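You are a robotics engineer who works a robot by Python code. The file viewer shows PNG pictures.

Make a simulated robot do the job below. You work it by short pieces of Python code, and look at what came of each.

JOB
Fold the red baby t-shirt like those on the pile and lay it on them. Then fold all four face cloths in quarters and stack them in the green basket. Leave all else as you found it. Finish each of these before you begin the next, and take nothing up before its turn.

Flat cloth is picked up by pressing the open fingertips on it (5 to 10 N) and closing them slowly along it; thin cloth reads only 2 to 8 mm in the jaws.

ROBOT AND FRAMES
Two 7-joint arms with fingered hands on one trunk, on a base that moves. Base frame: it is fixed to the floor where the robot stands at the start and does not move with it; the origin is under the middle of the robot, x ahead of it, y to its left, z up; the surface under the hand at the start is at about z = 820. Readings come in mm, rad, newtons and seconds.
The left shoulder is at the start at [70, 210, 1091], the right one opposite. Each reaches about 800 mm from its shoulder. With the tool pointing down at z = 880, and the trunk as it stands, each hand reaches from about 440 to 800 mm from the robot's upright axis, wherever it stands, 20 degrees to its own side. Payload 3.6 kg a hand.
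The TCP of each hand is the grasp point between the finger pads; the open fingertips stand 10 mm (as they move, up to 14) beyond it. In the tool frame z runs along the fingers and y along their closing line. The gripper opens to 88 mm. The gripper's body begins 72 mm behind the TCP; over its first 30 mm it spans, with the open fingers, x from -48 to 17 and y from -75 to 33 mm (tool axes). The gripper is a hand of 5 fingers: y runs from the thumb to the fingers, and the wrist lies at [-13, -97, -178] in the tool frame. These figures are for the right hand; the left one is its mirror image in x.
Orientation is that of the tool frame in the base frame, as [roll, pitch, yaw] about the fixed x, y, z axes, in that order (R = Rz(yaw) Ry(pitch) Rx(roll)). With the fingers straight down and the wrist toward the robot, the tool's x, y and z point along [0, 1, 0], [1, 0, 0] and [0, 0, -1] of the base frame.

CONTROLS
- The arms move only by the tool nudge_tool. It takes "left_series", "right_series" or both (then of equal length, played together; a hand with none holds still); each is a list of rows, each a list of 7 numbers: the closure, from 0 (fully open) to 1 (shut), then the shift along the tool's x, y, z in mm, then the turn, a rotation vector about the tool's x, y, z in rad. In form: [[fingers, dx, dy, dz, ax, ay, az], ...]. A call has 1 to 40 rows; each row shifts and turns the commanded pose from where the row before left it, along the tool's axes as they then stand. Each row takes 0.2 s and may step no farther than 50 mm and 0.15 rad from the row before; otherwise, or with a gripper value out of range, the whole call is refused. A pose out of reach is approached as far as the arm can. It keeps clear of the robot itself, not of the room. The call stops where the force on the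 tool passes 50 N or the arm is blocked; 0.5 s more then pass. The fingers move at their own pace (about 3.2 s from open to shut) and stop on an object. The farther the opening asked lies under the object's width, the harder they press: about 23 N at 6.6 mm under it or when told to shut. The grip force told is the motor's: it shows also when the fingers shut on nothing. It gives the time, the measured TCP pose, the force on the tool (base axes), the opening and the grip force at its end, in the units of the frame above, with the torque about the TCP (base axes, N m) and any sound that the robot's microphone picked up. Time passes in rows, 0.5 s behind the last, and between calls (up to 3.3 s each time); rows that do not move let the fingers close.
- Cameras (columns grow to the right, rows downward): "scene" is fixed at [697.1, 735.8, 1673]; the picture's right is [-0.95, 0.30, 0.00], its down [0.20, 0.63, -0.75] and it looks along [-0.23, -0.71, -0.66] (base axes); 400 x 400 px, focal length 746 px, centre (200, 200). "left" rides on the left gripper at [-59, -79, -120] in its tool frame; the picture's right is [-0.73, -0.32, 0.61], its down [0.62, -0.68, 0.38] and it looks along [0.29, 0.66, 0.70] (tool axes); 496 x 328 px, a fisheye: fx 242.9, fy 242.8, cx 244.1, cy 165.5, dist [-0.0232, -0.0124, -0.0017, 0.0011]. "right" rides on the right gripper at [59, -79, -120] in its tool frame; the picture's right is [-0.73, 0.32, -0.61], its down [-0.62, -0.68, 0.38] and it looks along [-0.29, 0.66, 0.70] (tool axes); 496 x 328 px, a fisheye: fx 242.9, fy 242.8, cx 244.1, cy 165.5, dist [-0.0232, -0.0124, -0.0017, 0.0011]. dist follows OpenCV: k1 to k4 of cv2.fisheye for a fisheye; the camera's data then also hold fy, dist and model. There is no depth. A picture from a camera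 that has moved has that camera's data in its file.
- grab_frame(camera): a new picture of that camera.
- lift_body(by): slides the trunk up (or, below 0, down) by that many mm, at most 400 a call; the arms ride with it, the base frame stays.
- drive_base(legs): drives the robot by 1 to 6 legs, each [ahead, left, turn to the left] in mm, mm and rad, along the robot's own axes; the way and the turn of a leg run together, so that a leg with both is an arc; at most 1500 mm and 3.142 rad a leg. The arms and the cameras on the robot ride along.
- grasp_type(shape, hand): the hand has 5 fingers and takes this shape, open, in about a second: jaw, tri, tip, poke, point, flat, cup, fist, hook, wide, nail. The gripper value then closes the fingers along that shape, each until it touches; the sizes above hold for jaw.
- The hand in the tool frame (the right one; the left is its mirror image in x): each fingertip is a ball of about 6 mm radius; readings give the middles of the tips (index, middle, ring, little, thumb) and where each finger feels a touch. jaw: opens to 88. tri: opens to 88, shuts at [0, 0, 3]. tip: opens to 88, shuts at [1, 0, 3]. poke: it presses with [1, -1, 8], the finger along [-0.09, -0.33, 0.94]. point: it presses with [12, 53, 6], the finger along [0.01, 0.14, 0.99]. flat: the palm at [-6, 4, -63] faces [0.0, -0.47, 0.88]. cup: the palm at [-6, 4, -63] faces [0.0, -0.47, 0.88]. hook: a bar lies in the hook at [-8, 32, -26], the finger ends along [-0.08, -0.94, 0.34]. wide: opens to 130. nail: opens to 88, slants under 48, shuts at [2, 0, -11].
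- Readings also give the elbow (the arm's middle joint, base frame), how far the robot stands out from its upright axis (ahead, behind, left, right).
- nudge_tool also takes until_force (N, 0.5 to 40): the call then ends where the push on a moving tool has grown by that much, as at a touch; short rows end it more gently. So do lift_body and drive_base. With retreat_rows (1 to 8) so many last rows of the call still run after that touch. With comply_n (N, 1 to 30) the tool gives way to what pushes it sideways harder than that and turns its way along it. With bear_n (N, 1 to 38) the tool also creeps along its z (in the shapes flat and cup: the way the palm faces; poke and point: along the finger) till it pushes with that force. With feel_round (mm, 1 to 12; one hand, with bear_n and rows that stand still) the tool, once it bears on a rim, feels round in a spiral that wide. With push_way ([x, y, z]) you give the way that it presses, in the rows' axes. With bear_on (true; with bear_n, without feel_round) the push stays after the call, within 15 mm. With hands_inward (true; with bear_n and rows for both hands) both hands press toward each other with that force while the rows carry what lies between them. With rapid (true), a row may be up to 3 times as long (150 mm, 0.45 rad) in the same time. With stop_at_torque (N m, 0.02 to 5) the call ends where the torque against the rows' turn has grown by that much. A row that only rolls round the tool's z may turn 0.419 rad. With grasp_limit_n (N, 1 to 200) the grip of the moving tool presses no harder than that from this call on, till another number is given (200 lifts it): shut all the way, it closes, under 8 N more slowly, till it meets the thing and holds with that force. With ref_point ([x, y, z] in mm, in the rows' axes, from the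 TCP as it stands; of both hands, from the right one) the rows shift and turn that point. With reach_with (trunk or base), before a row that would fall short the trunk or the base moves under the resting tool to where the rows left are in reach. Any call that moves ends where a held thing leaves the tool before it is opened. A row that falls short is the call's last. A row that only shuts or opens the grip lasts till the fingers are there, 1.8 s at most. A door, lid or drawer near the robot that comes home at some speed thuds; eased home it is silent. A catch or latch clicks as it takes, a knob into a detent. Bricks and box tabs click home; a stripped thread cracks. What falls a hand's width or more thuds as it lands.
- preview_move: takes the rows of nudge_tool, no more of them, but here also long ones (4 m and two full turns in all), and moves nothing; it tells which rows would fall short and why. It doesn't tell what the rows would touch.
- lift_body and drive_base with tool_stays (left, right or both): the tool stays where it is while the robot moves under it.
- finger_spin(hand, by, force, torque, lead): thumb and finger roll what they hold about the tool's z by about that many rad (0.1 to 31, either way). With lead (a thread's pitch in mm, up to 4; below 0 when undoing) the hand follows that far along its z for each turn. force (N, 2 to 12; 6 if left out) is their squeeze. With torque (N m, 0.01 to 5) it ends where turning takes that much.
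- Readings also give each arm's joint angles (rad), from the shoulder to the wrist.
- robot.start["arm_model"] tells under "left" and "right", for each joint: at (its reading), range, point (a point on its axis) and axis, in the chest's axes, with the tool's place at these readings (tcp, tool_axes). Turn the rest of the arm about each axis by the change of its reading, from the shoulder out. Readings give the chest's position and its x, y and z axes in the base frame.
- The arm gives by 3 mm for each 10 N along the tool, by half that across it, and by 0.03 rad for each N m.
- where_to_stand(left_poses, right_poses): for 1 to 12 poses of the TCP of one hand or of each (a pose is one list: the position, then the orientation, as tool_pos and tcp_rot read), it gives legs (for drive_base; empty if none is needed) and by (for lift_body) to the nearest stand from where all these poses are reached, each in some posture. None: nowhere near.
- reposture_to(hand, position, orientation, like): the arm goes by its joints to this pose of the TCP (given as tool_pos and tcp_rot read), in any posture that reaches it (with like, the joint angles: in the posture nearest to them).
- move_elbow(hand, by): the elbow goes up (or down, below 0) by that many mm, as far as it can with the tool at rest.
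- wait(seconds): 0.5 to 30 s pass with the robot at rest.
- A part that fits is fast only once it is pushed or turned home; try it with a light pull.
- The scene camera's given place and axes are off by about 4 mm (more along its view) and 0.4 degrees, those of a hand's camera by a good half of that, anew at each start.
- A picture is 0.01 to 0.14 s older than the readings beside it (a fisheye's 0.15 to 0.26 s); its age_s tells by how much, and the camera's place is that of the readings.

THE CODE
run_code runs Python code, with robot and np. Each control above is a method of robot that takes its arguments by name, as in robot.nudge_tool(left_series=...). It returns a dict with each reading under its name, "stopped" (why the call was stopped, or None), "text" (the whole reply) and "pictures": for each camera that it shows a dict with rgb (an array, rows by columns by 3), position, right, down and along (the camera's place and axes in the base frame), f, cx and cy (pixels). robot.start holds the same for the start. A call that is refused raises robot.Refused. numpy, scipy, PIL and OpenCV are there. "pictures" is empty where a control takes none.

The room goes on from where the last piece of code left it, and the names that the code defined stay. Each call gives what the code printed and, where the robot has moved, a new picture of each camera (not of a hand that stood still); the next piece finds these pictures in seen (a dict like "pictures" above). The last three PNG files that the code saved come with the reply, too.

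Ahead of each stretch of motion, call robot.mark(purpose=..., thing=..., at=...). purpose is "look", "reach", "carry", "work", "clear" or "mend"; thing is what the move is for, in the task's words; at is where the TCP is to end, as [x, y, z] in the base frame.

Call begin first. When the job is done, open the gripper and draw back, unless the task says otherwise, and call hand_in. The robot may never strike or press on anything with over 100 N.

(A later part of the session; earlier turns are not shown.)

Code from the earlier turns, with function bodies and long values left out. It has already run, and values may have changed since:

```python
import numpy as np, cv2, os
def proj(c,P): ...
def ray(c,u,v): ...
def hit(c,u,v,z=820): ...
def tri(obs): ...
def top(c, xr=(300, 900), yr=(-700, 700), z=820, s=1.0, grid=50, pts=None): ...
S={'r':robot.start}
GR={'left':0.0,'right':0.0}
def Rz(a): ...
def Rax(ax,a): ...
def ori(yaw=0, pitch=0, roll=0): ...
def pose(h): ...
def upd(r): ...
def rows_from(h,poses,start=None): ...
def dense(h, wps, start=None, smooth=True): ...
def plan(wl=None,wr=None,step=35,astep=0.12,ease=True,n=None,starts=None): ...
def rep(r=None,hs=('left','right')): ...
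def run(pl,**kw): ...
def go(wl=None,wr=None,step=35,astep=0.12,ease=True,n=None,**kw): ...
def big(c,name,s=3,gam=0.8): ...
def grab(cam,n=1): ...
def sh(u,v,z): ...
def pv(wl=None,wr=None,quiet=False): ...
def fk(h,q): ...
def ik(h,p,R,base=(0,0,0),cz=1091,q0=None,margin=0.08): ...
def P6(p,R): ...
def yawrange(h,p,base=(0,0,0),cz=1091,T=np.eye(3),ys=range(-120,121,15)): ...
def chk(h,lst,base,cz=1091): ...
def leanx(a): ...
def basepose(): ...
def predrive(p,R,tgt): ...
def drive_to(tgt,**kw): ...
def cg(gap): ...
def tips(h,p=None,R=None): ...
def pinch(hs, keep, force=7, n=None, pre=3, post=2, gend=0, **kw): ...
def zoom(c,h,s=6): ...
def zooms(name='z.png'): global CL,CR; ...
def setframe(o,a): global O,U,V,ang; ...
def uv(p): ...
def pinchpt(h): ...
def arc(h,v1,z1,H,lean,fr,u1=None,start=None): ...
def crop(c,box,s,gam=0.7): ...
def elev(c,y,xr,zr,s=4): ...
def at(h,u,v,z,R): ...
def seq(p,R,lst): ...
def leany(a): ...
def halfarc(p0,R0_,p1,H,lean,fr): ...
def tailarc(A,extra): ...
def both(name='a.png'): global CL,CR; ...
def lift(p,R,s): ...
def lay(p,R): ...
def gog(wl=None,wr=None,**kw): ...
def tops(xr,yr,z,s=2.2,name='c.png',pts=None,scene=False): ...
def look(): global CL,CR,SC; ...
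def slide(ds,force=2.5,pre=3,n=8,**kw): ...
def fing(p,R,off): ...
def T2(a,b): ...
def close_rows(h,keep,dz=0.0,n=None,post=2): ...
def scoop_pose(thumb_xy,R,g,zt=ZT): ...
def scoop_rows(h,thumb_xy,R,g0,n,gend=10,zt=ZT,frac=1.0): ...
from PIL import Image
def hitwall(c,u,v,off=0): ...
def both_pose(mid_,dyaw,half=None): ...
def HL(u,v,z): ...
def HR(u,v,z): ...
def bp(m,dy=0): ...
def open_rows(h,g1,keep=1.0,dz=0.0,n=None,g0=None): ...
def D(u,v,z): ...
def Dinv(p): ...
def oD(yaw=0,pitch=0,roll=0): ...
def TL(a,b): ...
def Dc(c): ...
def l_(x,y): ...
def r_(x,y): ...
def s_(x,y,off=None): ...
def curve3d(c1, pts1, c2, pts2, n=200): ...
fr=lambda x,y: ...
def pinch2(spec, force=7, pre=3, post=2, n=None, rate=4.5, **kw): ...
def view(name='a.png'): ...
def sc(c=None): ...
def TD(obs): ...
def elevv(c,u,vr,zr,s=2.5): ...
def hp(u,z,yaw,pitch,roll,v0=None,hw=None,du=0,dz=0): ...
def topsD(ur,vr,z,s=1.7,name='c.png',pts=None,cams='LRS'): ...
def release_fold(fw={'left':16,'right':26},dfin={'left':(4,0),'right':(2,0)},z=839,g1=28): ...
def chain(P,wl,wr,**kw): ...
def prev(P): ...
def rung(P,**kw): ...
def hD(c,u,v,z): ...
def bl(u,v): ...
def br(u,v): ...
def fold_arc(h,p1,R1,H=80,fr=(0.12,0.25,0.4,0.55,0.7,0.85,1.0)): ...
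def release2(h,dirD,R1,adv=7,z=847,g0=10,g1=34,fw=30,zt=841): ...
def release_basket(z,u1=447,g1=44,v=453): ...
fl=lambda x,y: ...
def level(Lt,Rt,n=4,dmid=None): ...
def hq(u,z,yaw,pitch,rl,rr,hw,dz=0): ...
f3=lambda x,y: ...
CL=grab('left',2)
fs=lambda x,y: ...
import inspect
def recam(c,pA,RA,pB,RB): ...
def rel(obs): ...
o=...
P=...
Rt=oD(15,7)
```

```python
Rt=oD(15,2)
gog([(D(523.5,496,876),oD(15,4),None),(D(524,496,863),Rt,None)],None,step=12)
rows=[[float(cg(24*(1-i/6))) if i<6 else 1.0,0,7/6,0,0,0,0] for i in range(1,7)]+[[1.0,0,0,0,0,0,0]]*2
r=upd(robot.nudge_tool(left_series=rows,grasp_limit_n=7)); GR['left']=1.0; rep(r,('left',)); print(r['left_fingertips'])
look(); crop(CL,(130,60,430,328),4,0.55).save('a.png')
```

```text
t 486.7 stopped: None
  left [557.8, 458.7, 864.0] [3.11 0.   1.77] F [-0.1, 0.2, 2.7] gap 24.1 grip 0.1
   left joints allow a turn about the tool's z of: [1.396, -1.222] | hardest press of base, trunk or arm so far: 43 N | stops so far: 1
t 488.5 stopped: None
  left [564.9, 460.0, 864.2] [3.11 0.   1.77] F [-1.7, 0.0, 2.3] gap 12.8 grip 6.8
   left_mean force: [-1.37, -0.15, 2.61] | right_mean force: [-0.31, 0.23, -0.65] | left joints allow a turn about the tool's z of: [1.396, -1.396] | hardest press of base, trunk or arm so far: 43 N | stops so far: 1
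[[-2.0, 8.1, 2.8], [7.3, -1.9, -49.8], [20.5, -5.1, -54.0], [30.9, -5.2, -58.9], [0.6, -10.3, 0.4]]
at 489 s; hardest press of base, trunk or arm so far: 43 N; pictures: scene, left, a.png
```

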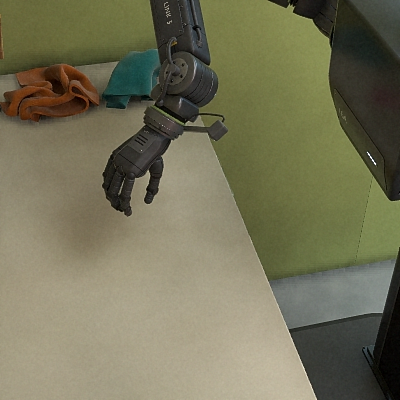

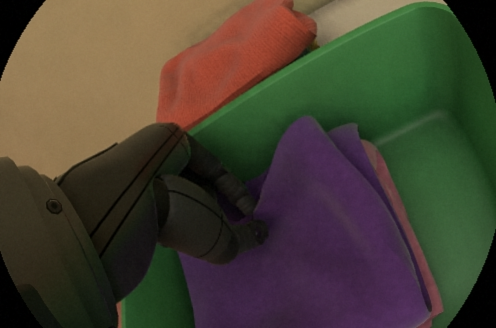

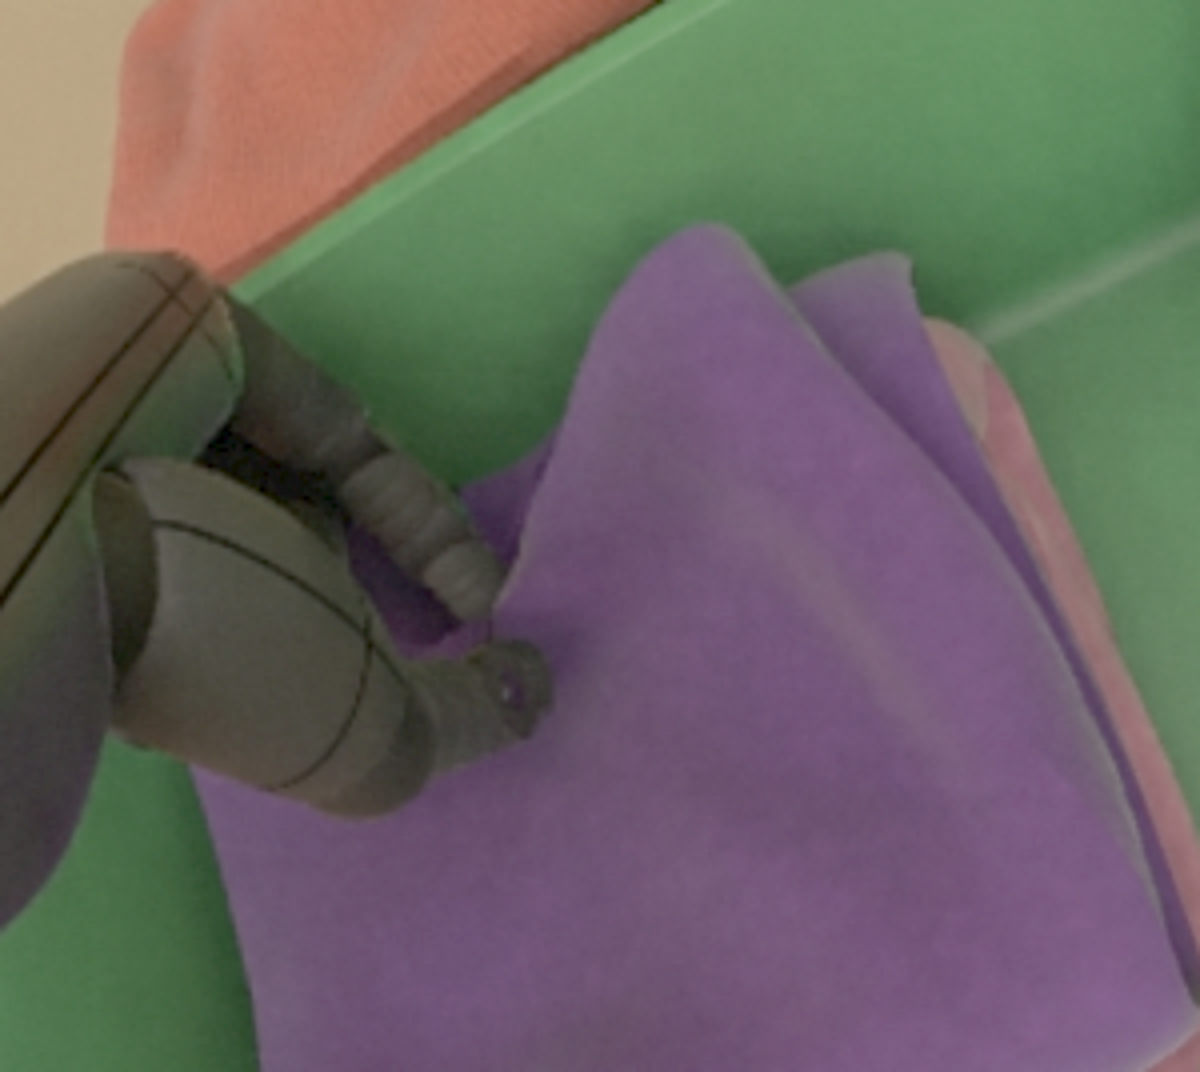

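```python
gog([(D(536,493,872),oD(14,10),1.0),(D(544,483,874),oD(11,20),1.0),(D(551,474,872),oD(8,28),1.0)],None,step=10)
look(); big(CL,'a.png',2.4,0.7); topsD((420,620),(380,600),866,s=3,cams='L')
```

```text
t 490.2 stopped: None
  left [582.5, 434.1, 871.4] [ 2.65 -0.    1.64] F [-2.1, 1.3, 1.5] gap 11.4 grip 7.1
   left joints allow a turn about the tool's z of: [0.0, -2.443] | hardest press of base, trunk or arm so far: 43 N | stops so far: 1
at 490 s; hardest press of base, trunk or arm so far: 43 N; pictures: scene, left, a.png, c.png
```

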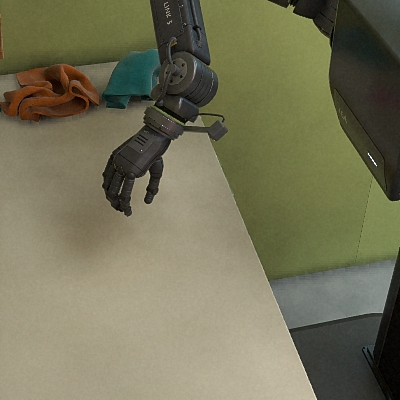

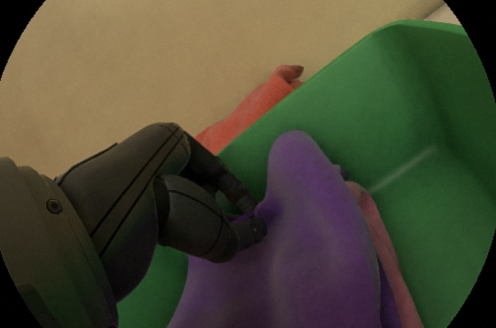

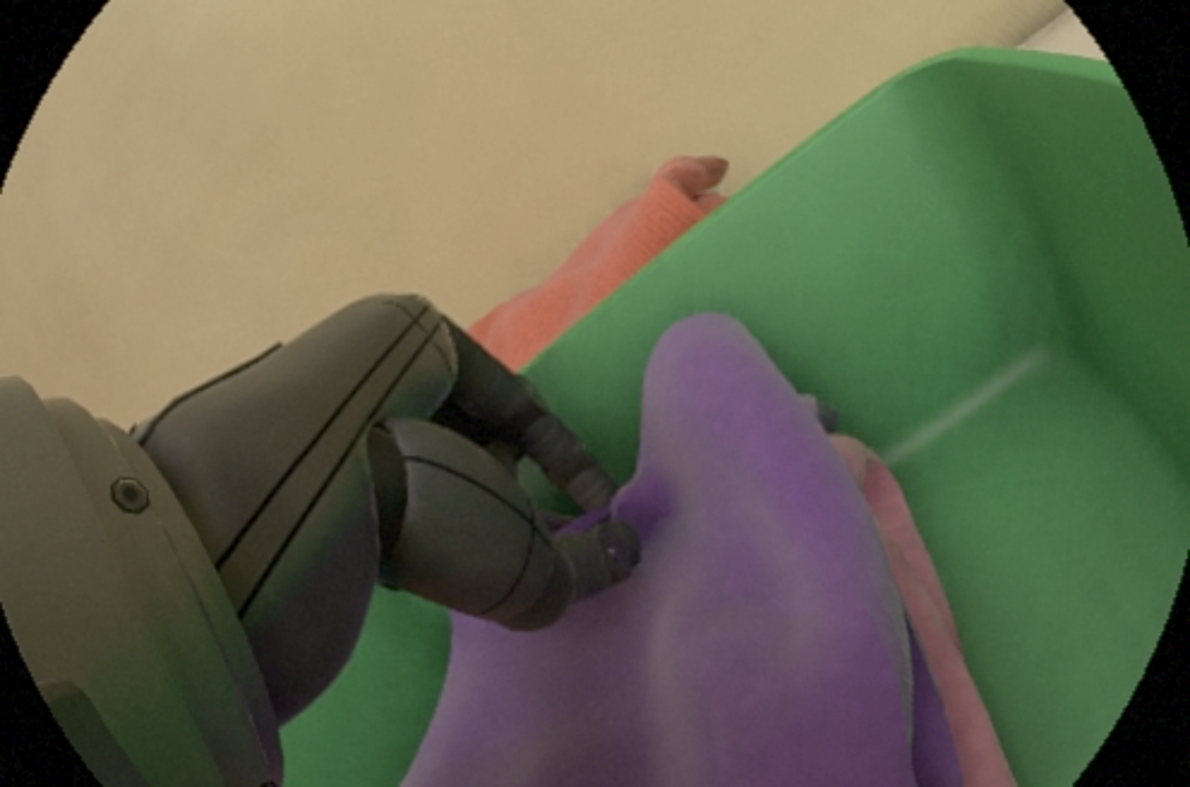

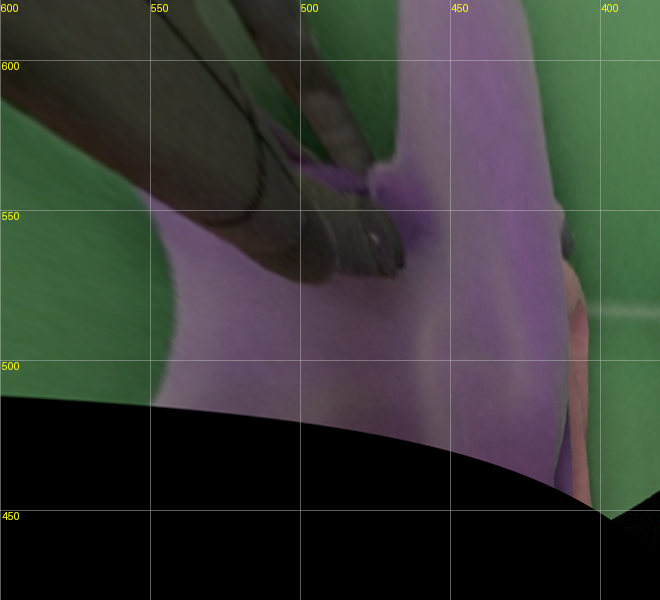

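```python
robot.mark(purpose='clear',thing='purple face cloth in the green basket',at=[float(x) for x in D(500,470,960)])
Rt=oD(8,28); q=D(551,473,871); y=Rt[:,1]
o=[(q+D(0,0,1),Rt,cg(10)),(q+D(-1,0,3),Rt,cg(17)),(q+D(-2,0,6),Rt,cg(22)),(q+D(-2,0,9),Rt,cg(22)),(q+D(-2,0,18),Rt,cg(22))]
P=chain({'left':o},[(D(542,476,915),oD(6,20),cg(22)),(D(500,478,965),oD(0,6),cg(22))],None,step=30,astep=0.14)
rung(P)
look(); big(CL,'a.png',2.4,0.7); topsD((360,620),(320,600),862,s=2.6,cams='L')
```

```text
t 493.0 stopped: None
  left [532.1, 442.0, 964.6] [3.03 0.   1.5 ] F [0.0, 0.2, 1.1] gap 20.6 grip 0.0
   left joints allow a turn about the tool's z of: [0.873, -0.873] | hardest press of base, trunk or arm so far: 43 N | stops so far: 1
at 493 s; hardest press of base, trunk or arm so far: 43 N; pictures: scene, left, a.png, c.png
```

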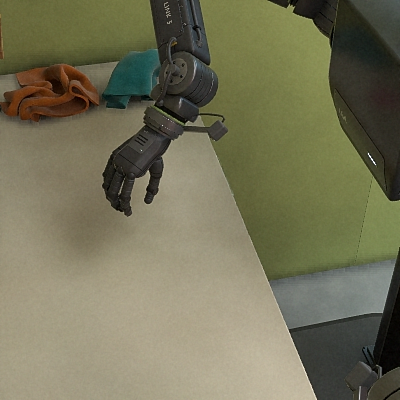

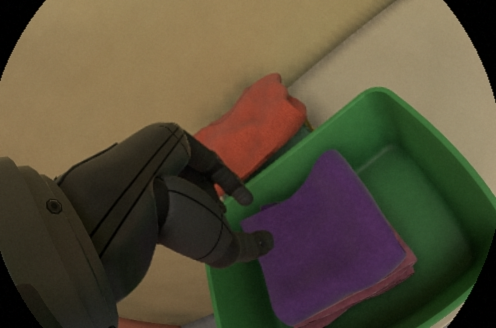

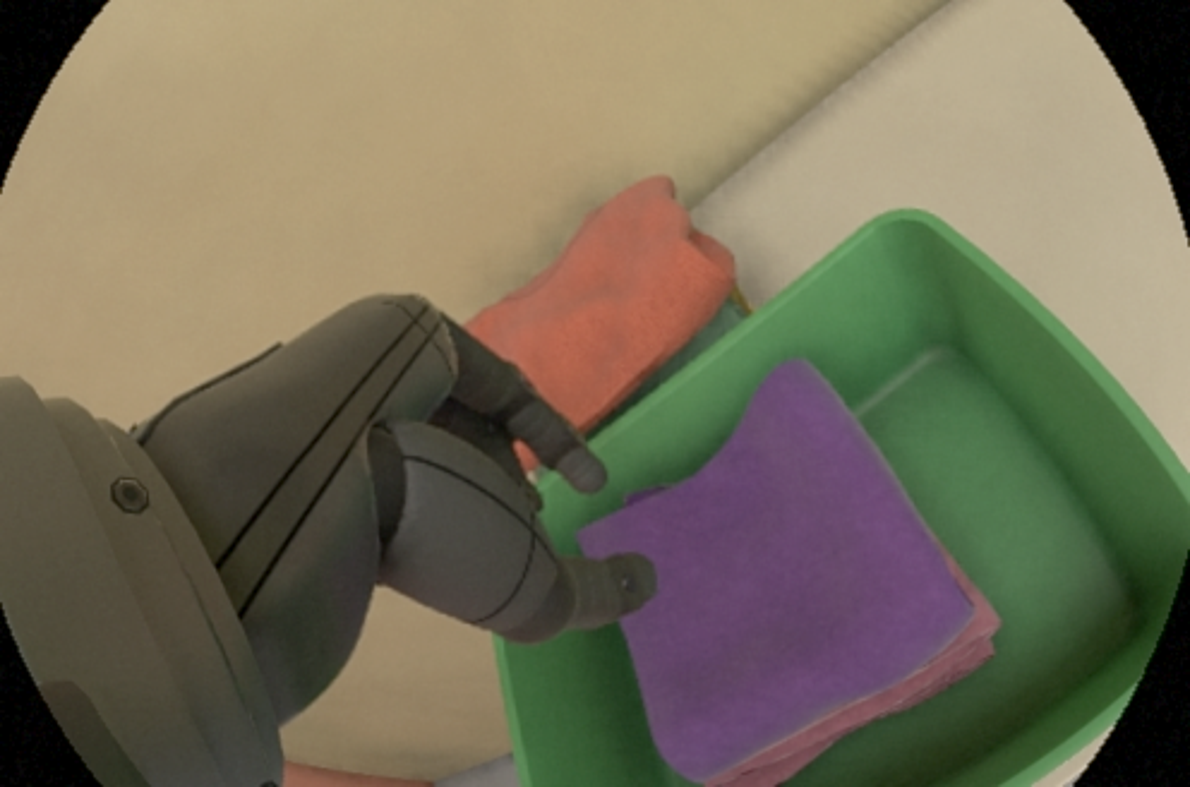

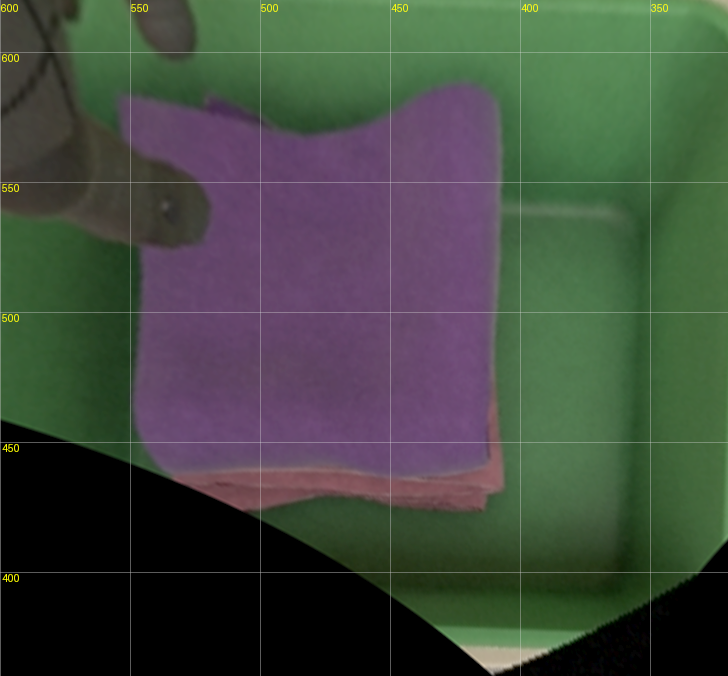

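```python
SC=grab('scene',6)
crop(SC,(0,35,175,135),10,0.6).save('a.png')
im=top(sc(),xr=(300,750),yr=(-720,-420),z=830,s=2.4); im=np.array(im); Image.fromarray((255*(im/255.)**0.65).astype(np.uint8)).save('b.png')
```

```text
at 493 s; hardest press of base, trunk or arm so far: 43 N; pictures: a.png, b.png
```

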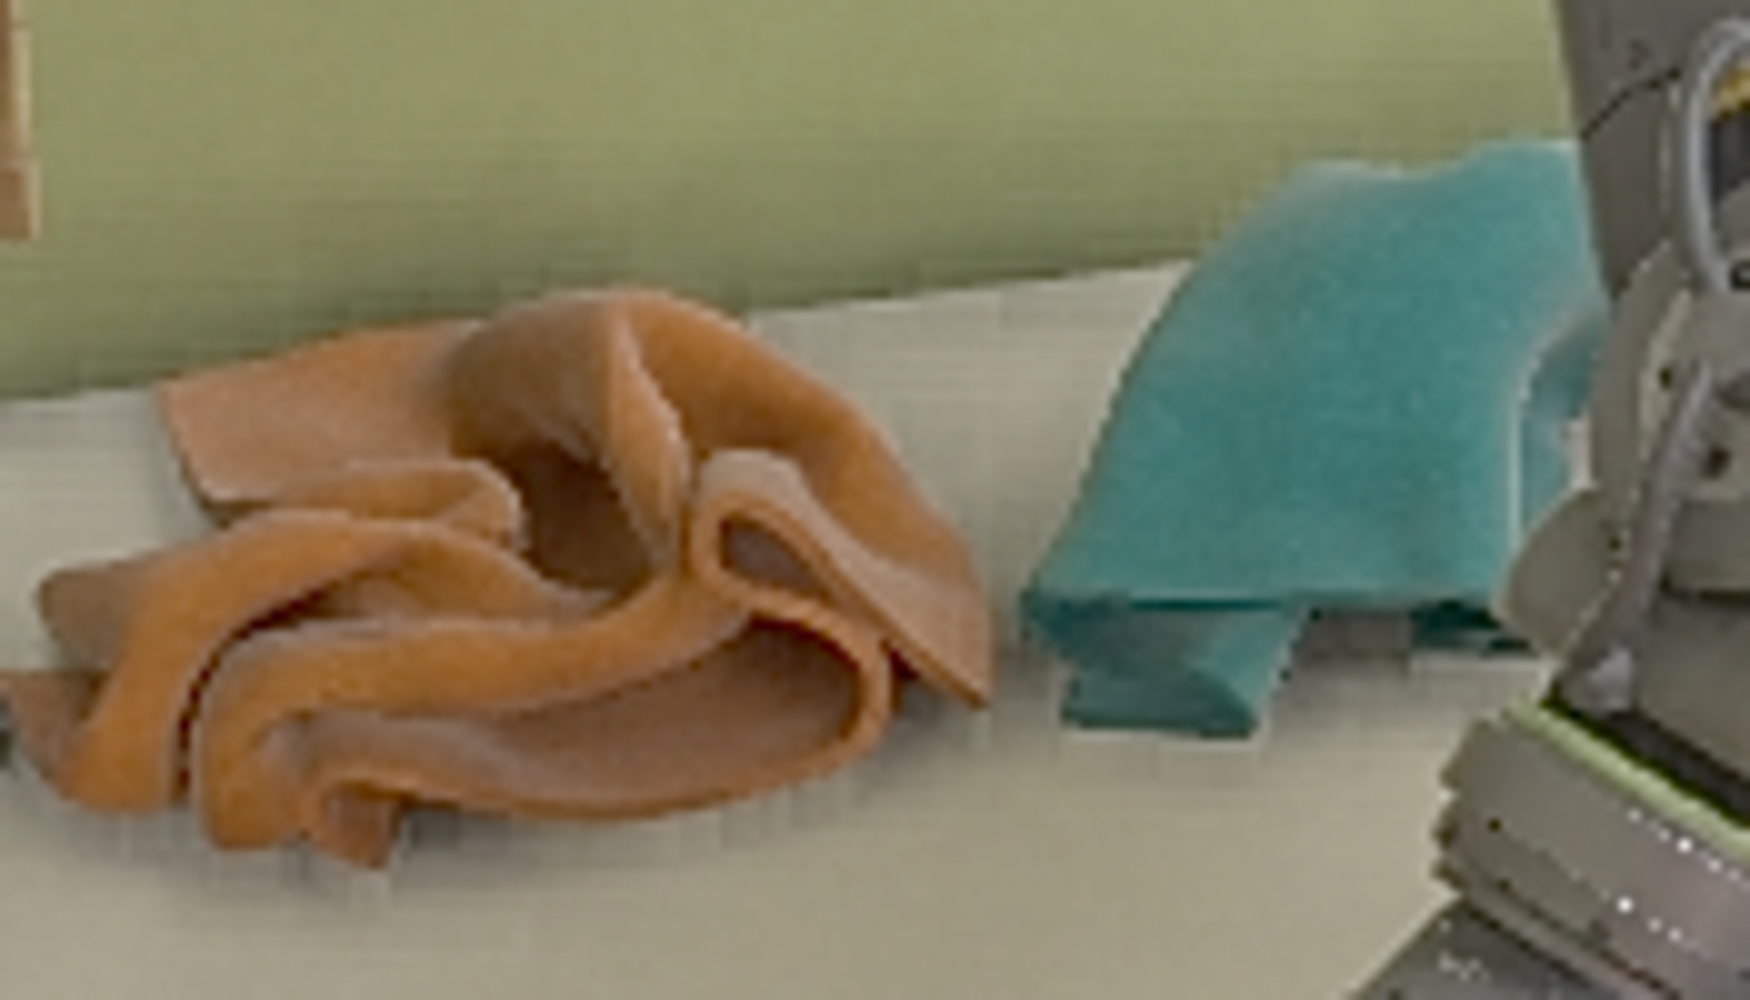

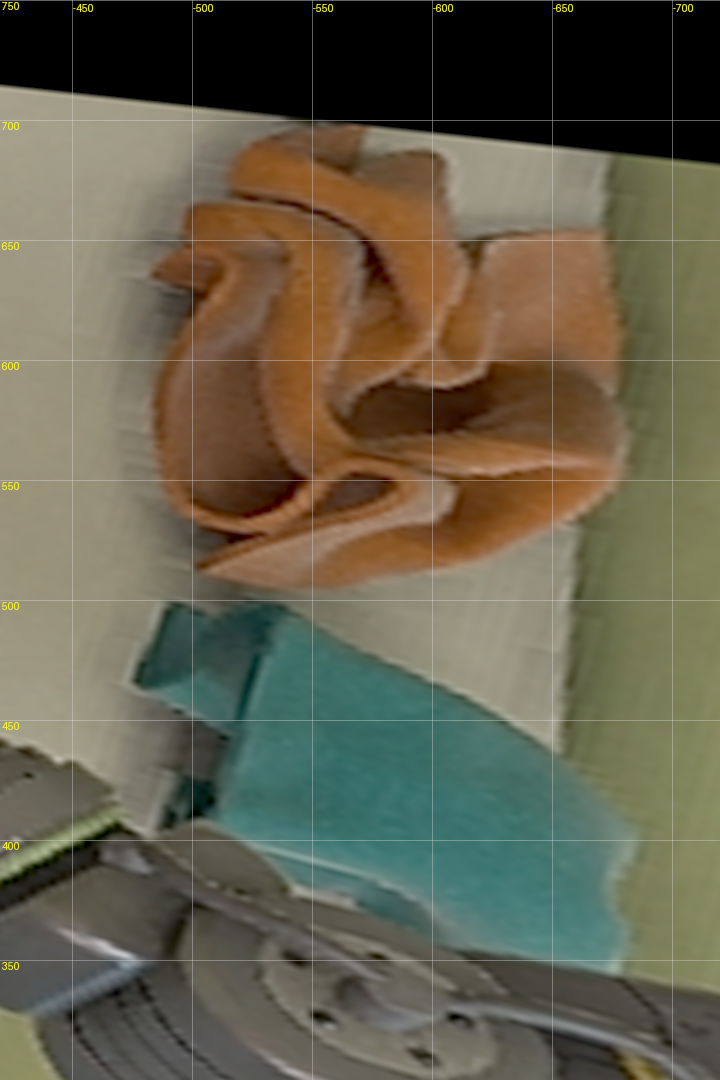

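```python
RLw=ori(-32,8,-68); print(RLw.round(2))
pr,Rr=pose('right'); CR=grab('right',1)
for tp,Rr2 in [((545,-425,905),ori(-80,8)),((580,-420,900),ori(-90,8)),((520,-410,905),ori(-70,8))]:
    c=recam(CR,pr,Rr,np.array(tp,float),Rr2)
    print(tp,[proj(c,np.array(q,float)).round(0) for q in [(512,-505,830),(636,-485,825),(497,-490,822),(405,-490,825),(600,-590,840)]])
wl=[(D(520,380,1000),oD(-8,6,-15),cg(50)),(D(540,250,985),oD(-20,8,-45),cg(36)),(D(545,150,965),RLw,cg(32))]
wr=[(D(545,-170,935),oD(-5,8),cg(34)),(np.array([548,-330,930.]),ori(-50,8),cg(34)),(np.array([560,-420,905.]),ori(-82,8),cg(34))]
print(pv(wl,wr,quiet=True))
```

```text
[[ 0.31  0.84 -0.45]
 [ 0.25 -0.52 -0.81]
 [-0.92  0.14 -0.37]]
(545, -425, 905) [array([242., 209.]), array([150., 137.]), array([242., 229.]), array([294., 275.]), array([225., 118.])]
(580, -420, 900) [array([261., 210.]), array([164., 155.]), array([263., 229.]), array([311., 262.]), array([230., 119.])]
(520, -410, 905) [array([241., 197.]), array([163., 118.]), array([238., 217.]), array([286., 273.]), array([237., 115.])]
right hand would fall short: row 3 (row 3: joint 3, 6 at its end (1 is at the shoulder); short by 24.0 mm and 0.14 rad; the last pose is in reach with the trunk moved by 100.0 mm; with reach_with the robot looks for a place from which the rows are in reach)
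at 493 s; hardest press of base, trunk or arm so far: 43 N; pictures: scene
```

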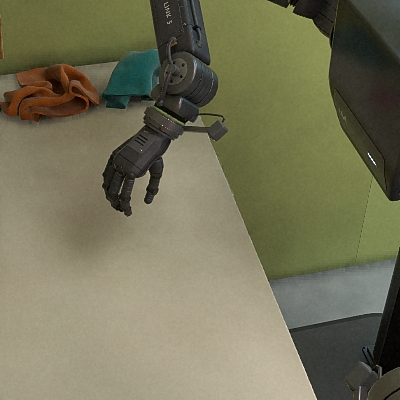

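```python
def tst(tp,yaw,pit,roll=0):
    R=ori(yaw,pit,roll); tp=np.array(tp,float)
    w=[(D(545,-170,935),oD(10,8),None),((tp+[0,60,80]),ori(yaw*0.8,pit,roll),None),(tp+[0,0,40],R,None),(tp,R,None)]
    t=pv(None,w,quiet=True); return 'ok' if t.startswith('every') else t[28:110]
for tp in [(512,-505,832),(636,-490,832)]:
    for yaw in (-100,-85,-70,-55,-30,0):
        print(tp,yaw,tst(tp,yaw,6),'|',tst(tp,yaw,6,-15))
print(S['r']['right_joint angles'],S['r']['chest position'])
```

```text
(512, -505, 832) -100  row 2, 3, 4 (row 2: joint 3, 6 at its end (1 is at the shoulder); short by 50.0 m |  row 2, 3, 4 (row 2: joint 3, 6 at its end (1 is at the shoulder); short by 62.0 m
(512, -505, 832) -85  row 2, 3, 4 (row 2: joint 3, 6 at its end (1 is at the shoulder); short by 27.0 m |  row 2, 3, 4 (row 2: joint 3, 6 at its end (1 is at the shoulder); short by 49.0 m
(512, -505, 832) -70  row 3 (row 3: joint 3, 6 at its end (1 is at the shoulder); short by 58.0 mm and  |  row 2, 3, 4 (row 2: joint 3, 6 at its end (1 is at the shoulder); short by 33.0 m
(512, -505, 832) -55 ok |  row 2, 3 (row 2: joint 3, 6 at its end (1 is at the shoulder); short by 10.0 mm a
(512, -505, 832) -30 ok | ok
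(512, -505, 832) 0 ok | ok
(636, -490, 832) -100  row 3 (row 3: joint 3, 6 at its end (1 is at the shoulder); short by 10.0 mm and  |  row 2, 3, 4 (row 2: joint 3, 6 at its end (1 is at the shoulder); short by 28.0 m
(636, -490, 832) -85 ok |  row 3 (row 3: joint 3, 6 at its end (1 is at the shoulder); short by 58.0 mm and 
(636, -490, 832) -70 ok | ok
(636, -490, 832) -55 ok | ok
(636, -490, 832) -30 ok | ok
(636, -490, 832) 0 ok | ok
[2.021, 0.529, -2.108, 2.18, 0.831, -0.848, 1.524] [59.5, -65.1, 1093.0]
at 493 s; hardest press of base, trunk or arm so far: 43 N; pictures: scene
```

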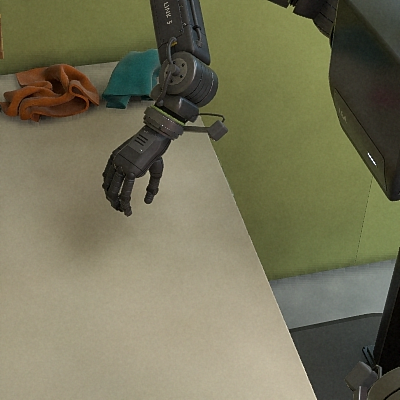

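```python
for tp,Rr2 in [((530,-430,915),ori(-40,6)),((500,-440,915),ori(-45,6)),((490,-470,920),ori(-40,6))]:
    c=recam(CR,pr,Rr,np.array(tp,float),Rr2)
    print(tp,[proj(c,np.array(q,float)).round(0) for q in [(512,-505,830),(636,-485,825),(497,-490,822),(405,-490,825),(600,-590,840)]])
wl=[(D(520,380,1000),oD(-8,6,-15),cg(50)),(D(540,250,985),oD(-20,8,-45),cg(36)),(D(545,150,965),RLw,cg(32))]
wr=[(D(540,-170,930),oD(10,8),cg(34)),(np.array([525,-350,930.]),ori(-22,7),cg(34)),(np.array([505,-450,918.]),ori(-42,6),cg(34))]
print(pv(wl,wr,quiet=True))
```

```text
(530, -430, 915) [array([244., 248.]), array([201., 148.]), array([233., 265.]), array([258., 341.]), array([276., 174.])]
(500, -440, 915) [array([228., 218.]), array([181., 123.]), array([217., 236.]), array([248., 315.]), array([257., 146.])]
(490, -470, 920) [array([202., 217.]), array([166., 118.]), array([189., 234.]), array([215., 322.]), array([245., 148.])]
every row is in reach
at 493 s; hardest press of base, trunk or arm so far: 43 N; pictures: scene
```

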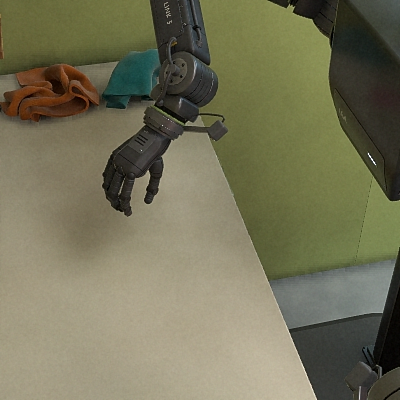

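```python
robot.mark(purpose='reach',thing='corner of the orange face cloth',at=[512.,-505.,835.])
r=upd(robot.grasp_type(shape='jaw',hand='left')); GR['left']=0.0
wr[-1]=(np.array([498,-462,918.]),ori(-42,6),cg(34))
gog(wl,wr,step=40,astep=0.13)
print(S['r']['right_elbow'],S['r']['stands out'])
look(); big(CR,'a.png',3,0.65)
ims=[np.array(top(c,xr=(330,730),yr=(-700,-420),z=830,s=2.4)) for c in (CR,sc())]
Image.fromarray((255*(np.hstack(ims)/255.)**0.65).astype(np.uint8)).save('b.png')
```

```text
t 497.2 stopped: None
  left [553.6, 110.8, 965.8] [2.79 1.16 0.69] F [3.8, 0.5, 0.1] gap 32.6 grip 0.1
  right [498.2, -462.8, 918.1] [3.04 0.   0.83] F [-0.7, 0.5, 0.0] gap 31.5 grip 0.1
   left joints allow a turn about the tool's z of: [0.698, -1.92] | right joints allow a turn about the tool's z of: [0.175, -2.618] | hardest press of base, trunk or arm so far: 43 N | stops so far: 1
[181.0, -578.0, 1141.0] [550.0, 270.0, 550.0, 570.0]
at 497 s; hardest press of base, trunk or arm so far: 43 N; pictures: scene, right, left, a.png, b.png
```

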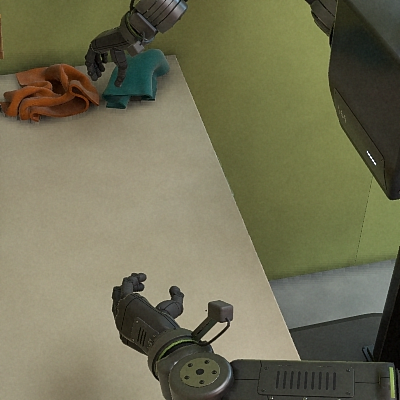

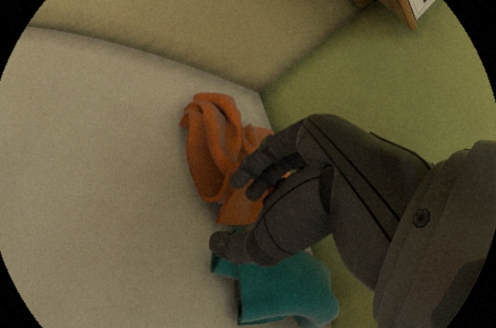

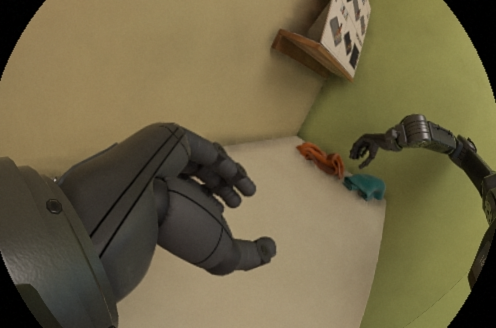

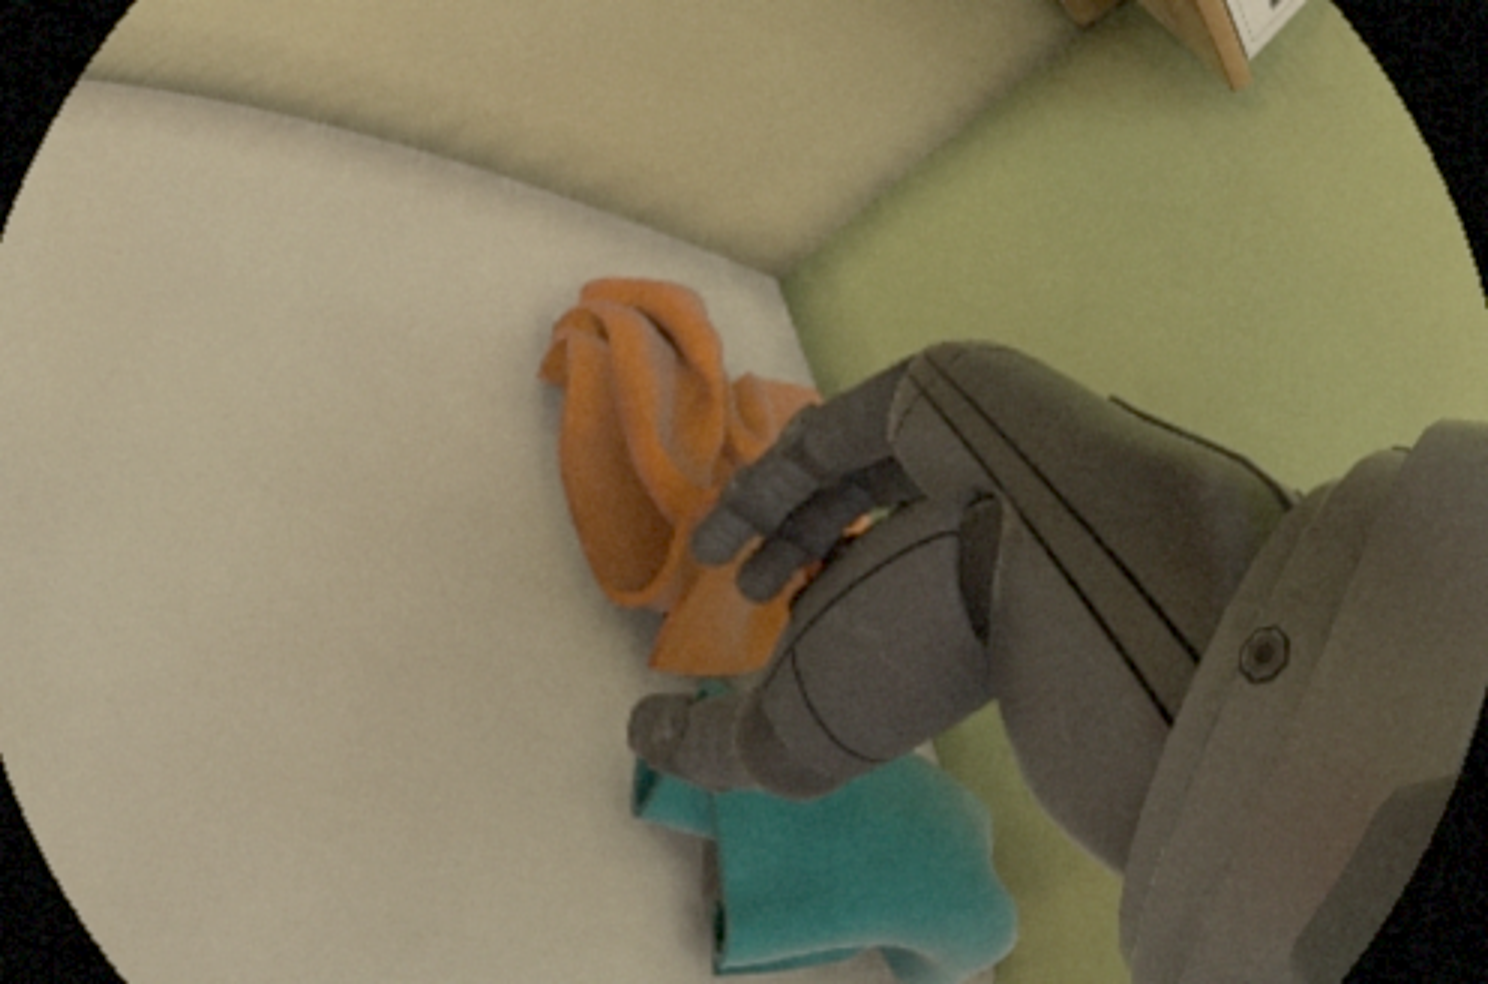

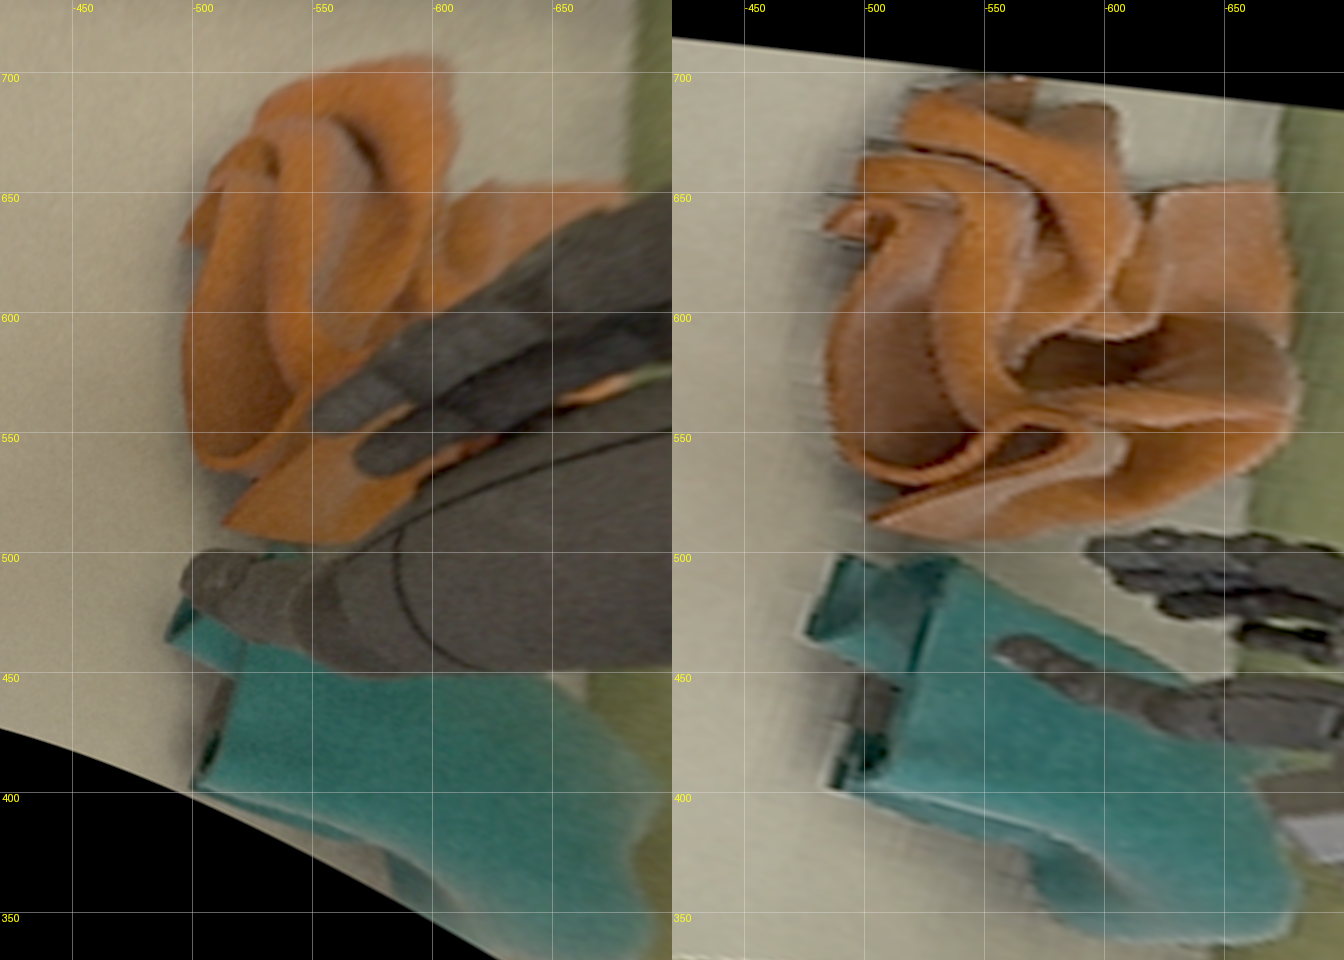

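```python
CR=grab('right',6)
crop(CR,(160,80,280,250),7,0.55).save('a.png')
print('A',tri([(CR,216.5,222),(sc(),98.5,105.5)]),hit(CR,216.5,222,823),hit(sc(),98.5,105.5,823))
print('B',tri([(CR,180,125.3),(sc(),37.7,121.6)]),hit(CR,180,125.3,823),hit(sc(),37.7,121.6,823))
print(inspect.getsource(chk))
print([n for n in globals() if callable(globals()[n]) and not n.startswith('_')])
```

```text
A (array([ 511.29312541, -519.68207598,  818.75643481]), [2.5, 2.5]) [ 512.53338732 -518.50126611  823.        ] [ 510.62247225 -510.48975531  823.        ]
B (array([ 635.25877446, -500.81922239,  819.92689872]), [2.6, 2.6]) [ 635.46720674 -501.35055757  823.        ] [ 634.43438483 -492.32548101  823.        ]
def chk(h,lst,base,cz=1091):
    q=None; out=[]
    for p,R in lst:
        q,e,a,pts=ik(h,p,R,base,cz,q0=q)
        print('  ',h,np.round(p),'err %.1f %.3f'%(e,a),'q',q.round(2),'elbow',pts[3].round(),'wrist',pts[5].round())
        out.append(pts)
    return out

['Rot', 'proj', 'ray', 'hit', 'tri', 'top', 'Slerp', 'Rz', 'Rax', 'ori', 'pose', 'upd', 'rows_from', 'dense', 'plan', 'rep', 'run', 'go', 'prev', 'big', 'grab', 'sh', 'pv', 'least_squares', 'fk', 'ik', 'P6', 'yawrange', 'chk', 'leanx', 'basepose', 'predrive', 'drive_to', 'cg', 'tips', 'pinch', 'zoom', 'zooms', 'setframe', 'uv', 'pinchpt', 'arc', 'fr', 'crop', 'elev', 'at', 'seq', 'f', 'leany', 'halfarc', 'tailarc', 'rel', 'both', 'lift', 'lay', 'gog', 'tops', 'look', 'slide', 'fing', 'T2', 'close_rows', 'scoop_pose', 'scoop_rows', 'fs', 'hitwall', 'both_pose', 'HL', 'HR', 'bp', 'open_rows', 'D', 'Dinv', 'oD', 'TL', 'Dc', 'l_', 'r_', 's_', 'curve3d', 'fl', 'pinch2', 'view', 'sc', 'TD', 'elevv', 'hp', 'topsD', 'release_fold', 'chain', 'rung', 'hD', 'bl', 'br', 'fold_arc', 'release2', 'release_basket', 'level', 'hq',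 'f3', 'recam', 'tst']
at 497 s; hardest press of base, trunk or arm so far: 43 N; pictures: a.png
```

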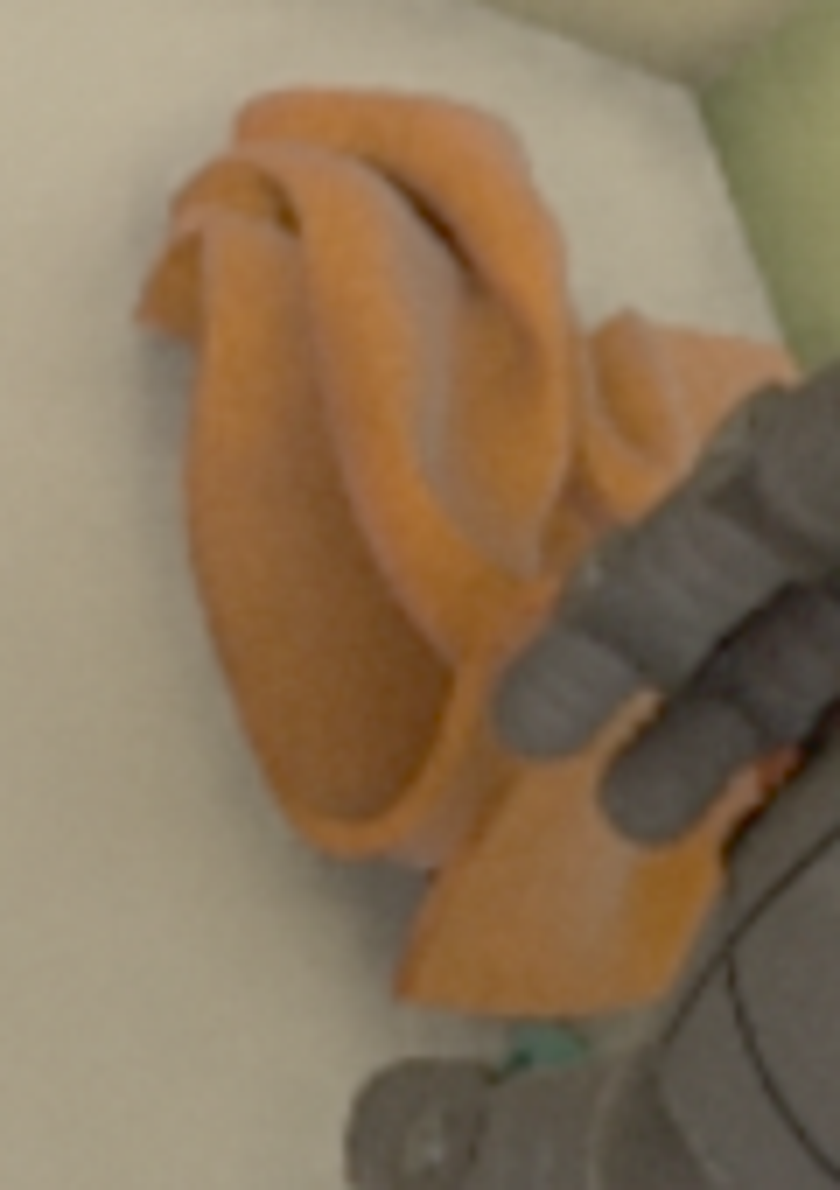

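```python
RA=ori(-54,6); pg=scoop_pose(np.array([506,-508.]),RA,30,zt=827.5); print(pg)
print(pv(None,[(pg+[0,4,42],RA,cg(30)),(pg,RA,cg(30))],quiet=True))
gog(None,[(pg+[0,4,42],RA,cg(30))],step=25)
print(S['r']['right_elbow'],S['r']['stands out'])
CRa=CR; CR=grab('right',4); SC=grab('scene',2)
crop(CR,(130,100,330,320),5,0.55).save('a.png')
ims=[np.array(top(c,xr=(440,600),yr=(-610,-460),z=824,s=4.5,pts=[(506,-508)])) for c in (CR,CRa,sc())]
Image.fromarray((255*(np.hstack(ims)/255.)**0.65).astype(np.uint8)).save('b.png')
```

```text
[ 518.15299079 -524.7271568   831.68414152]
every row is in reach
t 498.7 stopped: None
  right [518.1, -520.5, 873.9] [3.04 0.   0.63] F [-0.8, 0.2, 0.3] gap 29.9 grip 0.0
   right joints allow a turn about the tool's z of: [0.349, -2.793] | hardest press of base, trunk or arm so far: 43 N | stops so far: 1
[195.0, -576.0, 1127.0] [550.0, 270.0, 550.0, 570.0]
at 499 s; hardest press of base, trunk or arm so far: 43 N; pictures: scene, right, a.png
```

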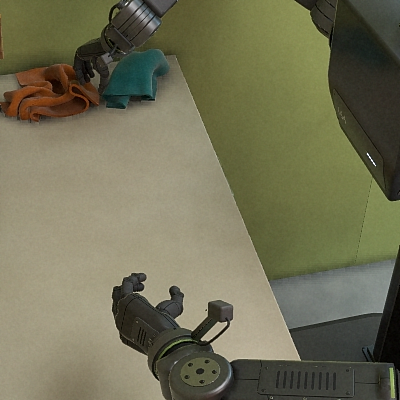

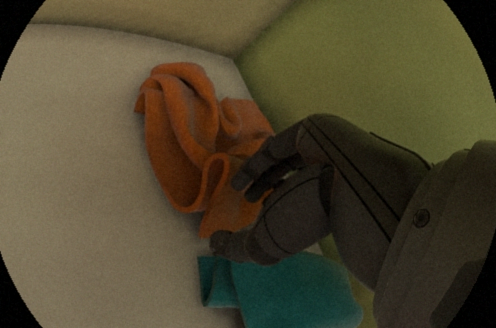

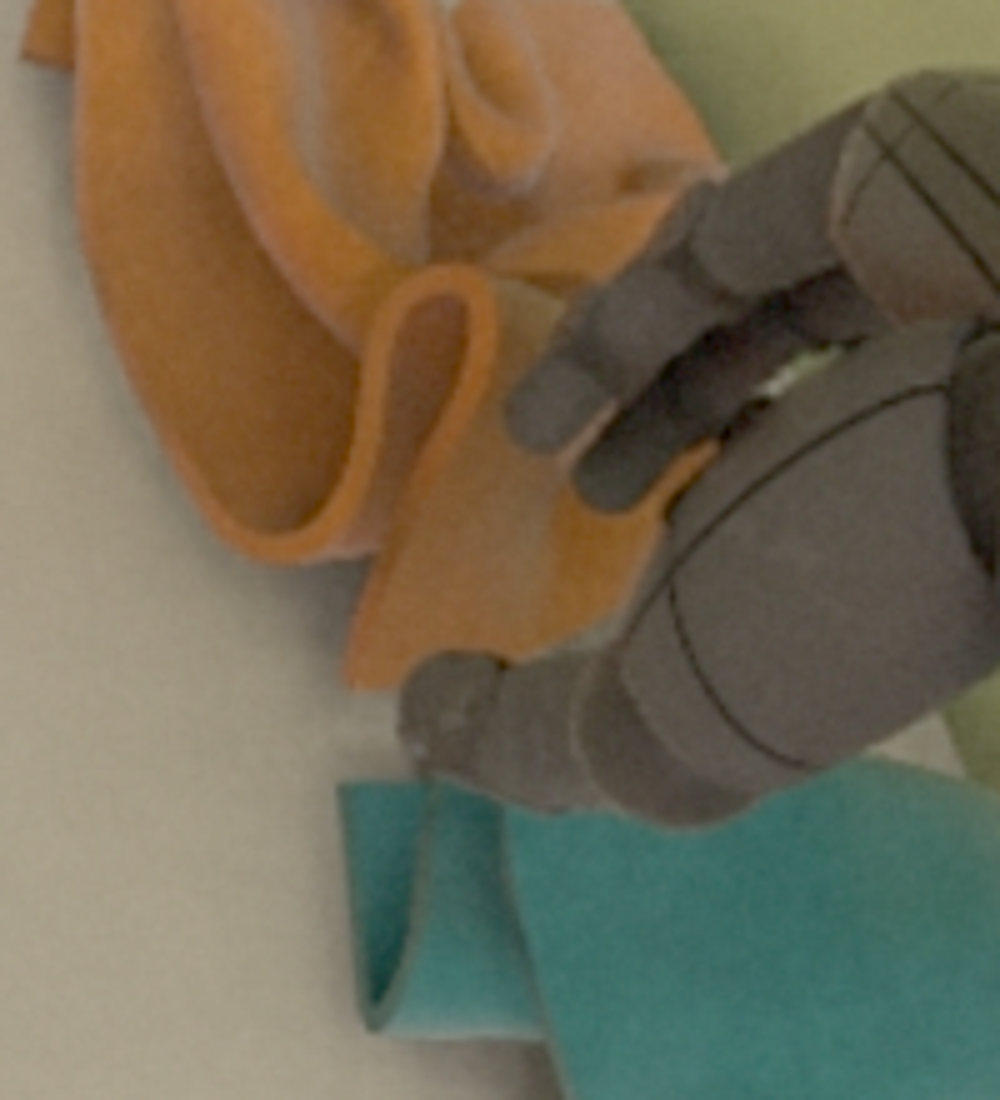

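```python
print('A',tri([(CR,199.6,237.6),(CRa,216.5,222)]),hit(CR,199.6,237.6,822))
print('T1',hit(CR,197.6,256.6,822),hit(sc(),106.5,107,822), tri([(CR,197.6,256.6),(sc(),106.3,107)]))
print('teal loop',tri([(CR,205,306),(CRa,212,271.5)]))
print('hem top',tri([(CR,220,152.5),(sc(),73.5,83.8)]))
print('C-loop',tri([(CR,187,212),(CRa,210,201.5)]))
ims=[np.array(top(c,xr=(440,600),yr=(-610,-460),z=824,s=4,pts=[(506,-508)])) for c in (CR,CRa,sc())]
Image.fromarray((255*(np.hstack(ims)/255.)**0.6).astype(np.uint8)).save('c.png')
```

```text
A (array([ 512.99072054, -521.36779606,  820.00212381]), [0.5, 0.5]) [ 512.77511357 -520.54492065  822.        ]
T1 [ 499.79714071 -511.14019466  822.        ] [ 496.28808836 -501.96066393  822.        ] (array([ 496.78418312, -516.39883963,  812.50919057]), [2.4, 2.4])
teal loop (array([ 461.97496357, -498.35532196,  818.20474508]), [0.3, 0.3])
hem top (array([ 554.79112939, -518.87719521,  880.35356096]), [3.0, 3.0])
C-loop (array([ 535.48308703, -516.71708985,  825.18337695]), [0.8, 0.8])
at 499 s; hardest press of base, trunk or arm so far: 43 N; pictures: c.png
```

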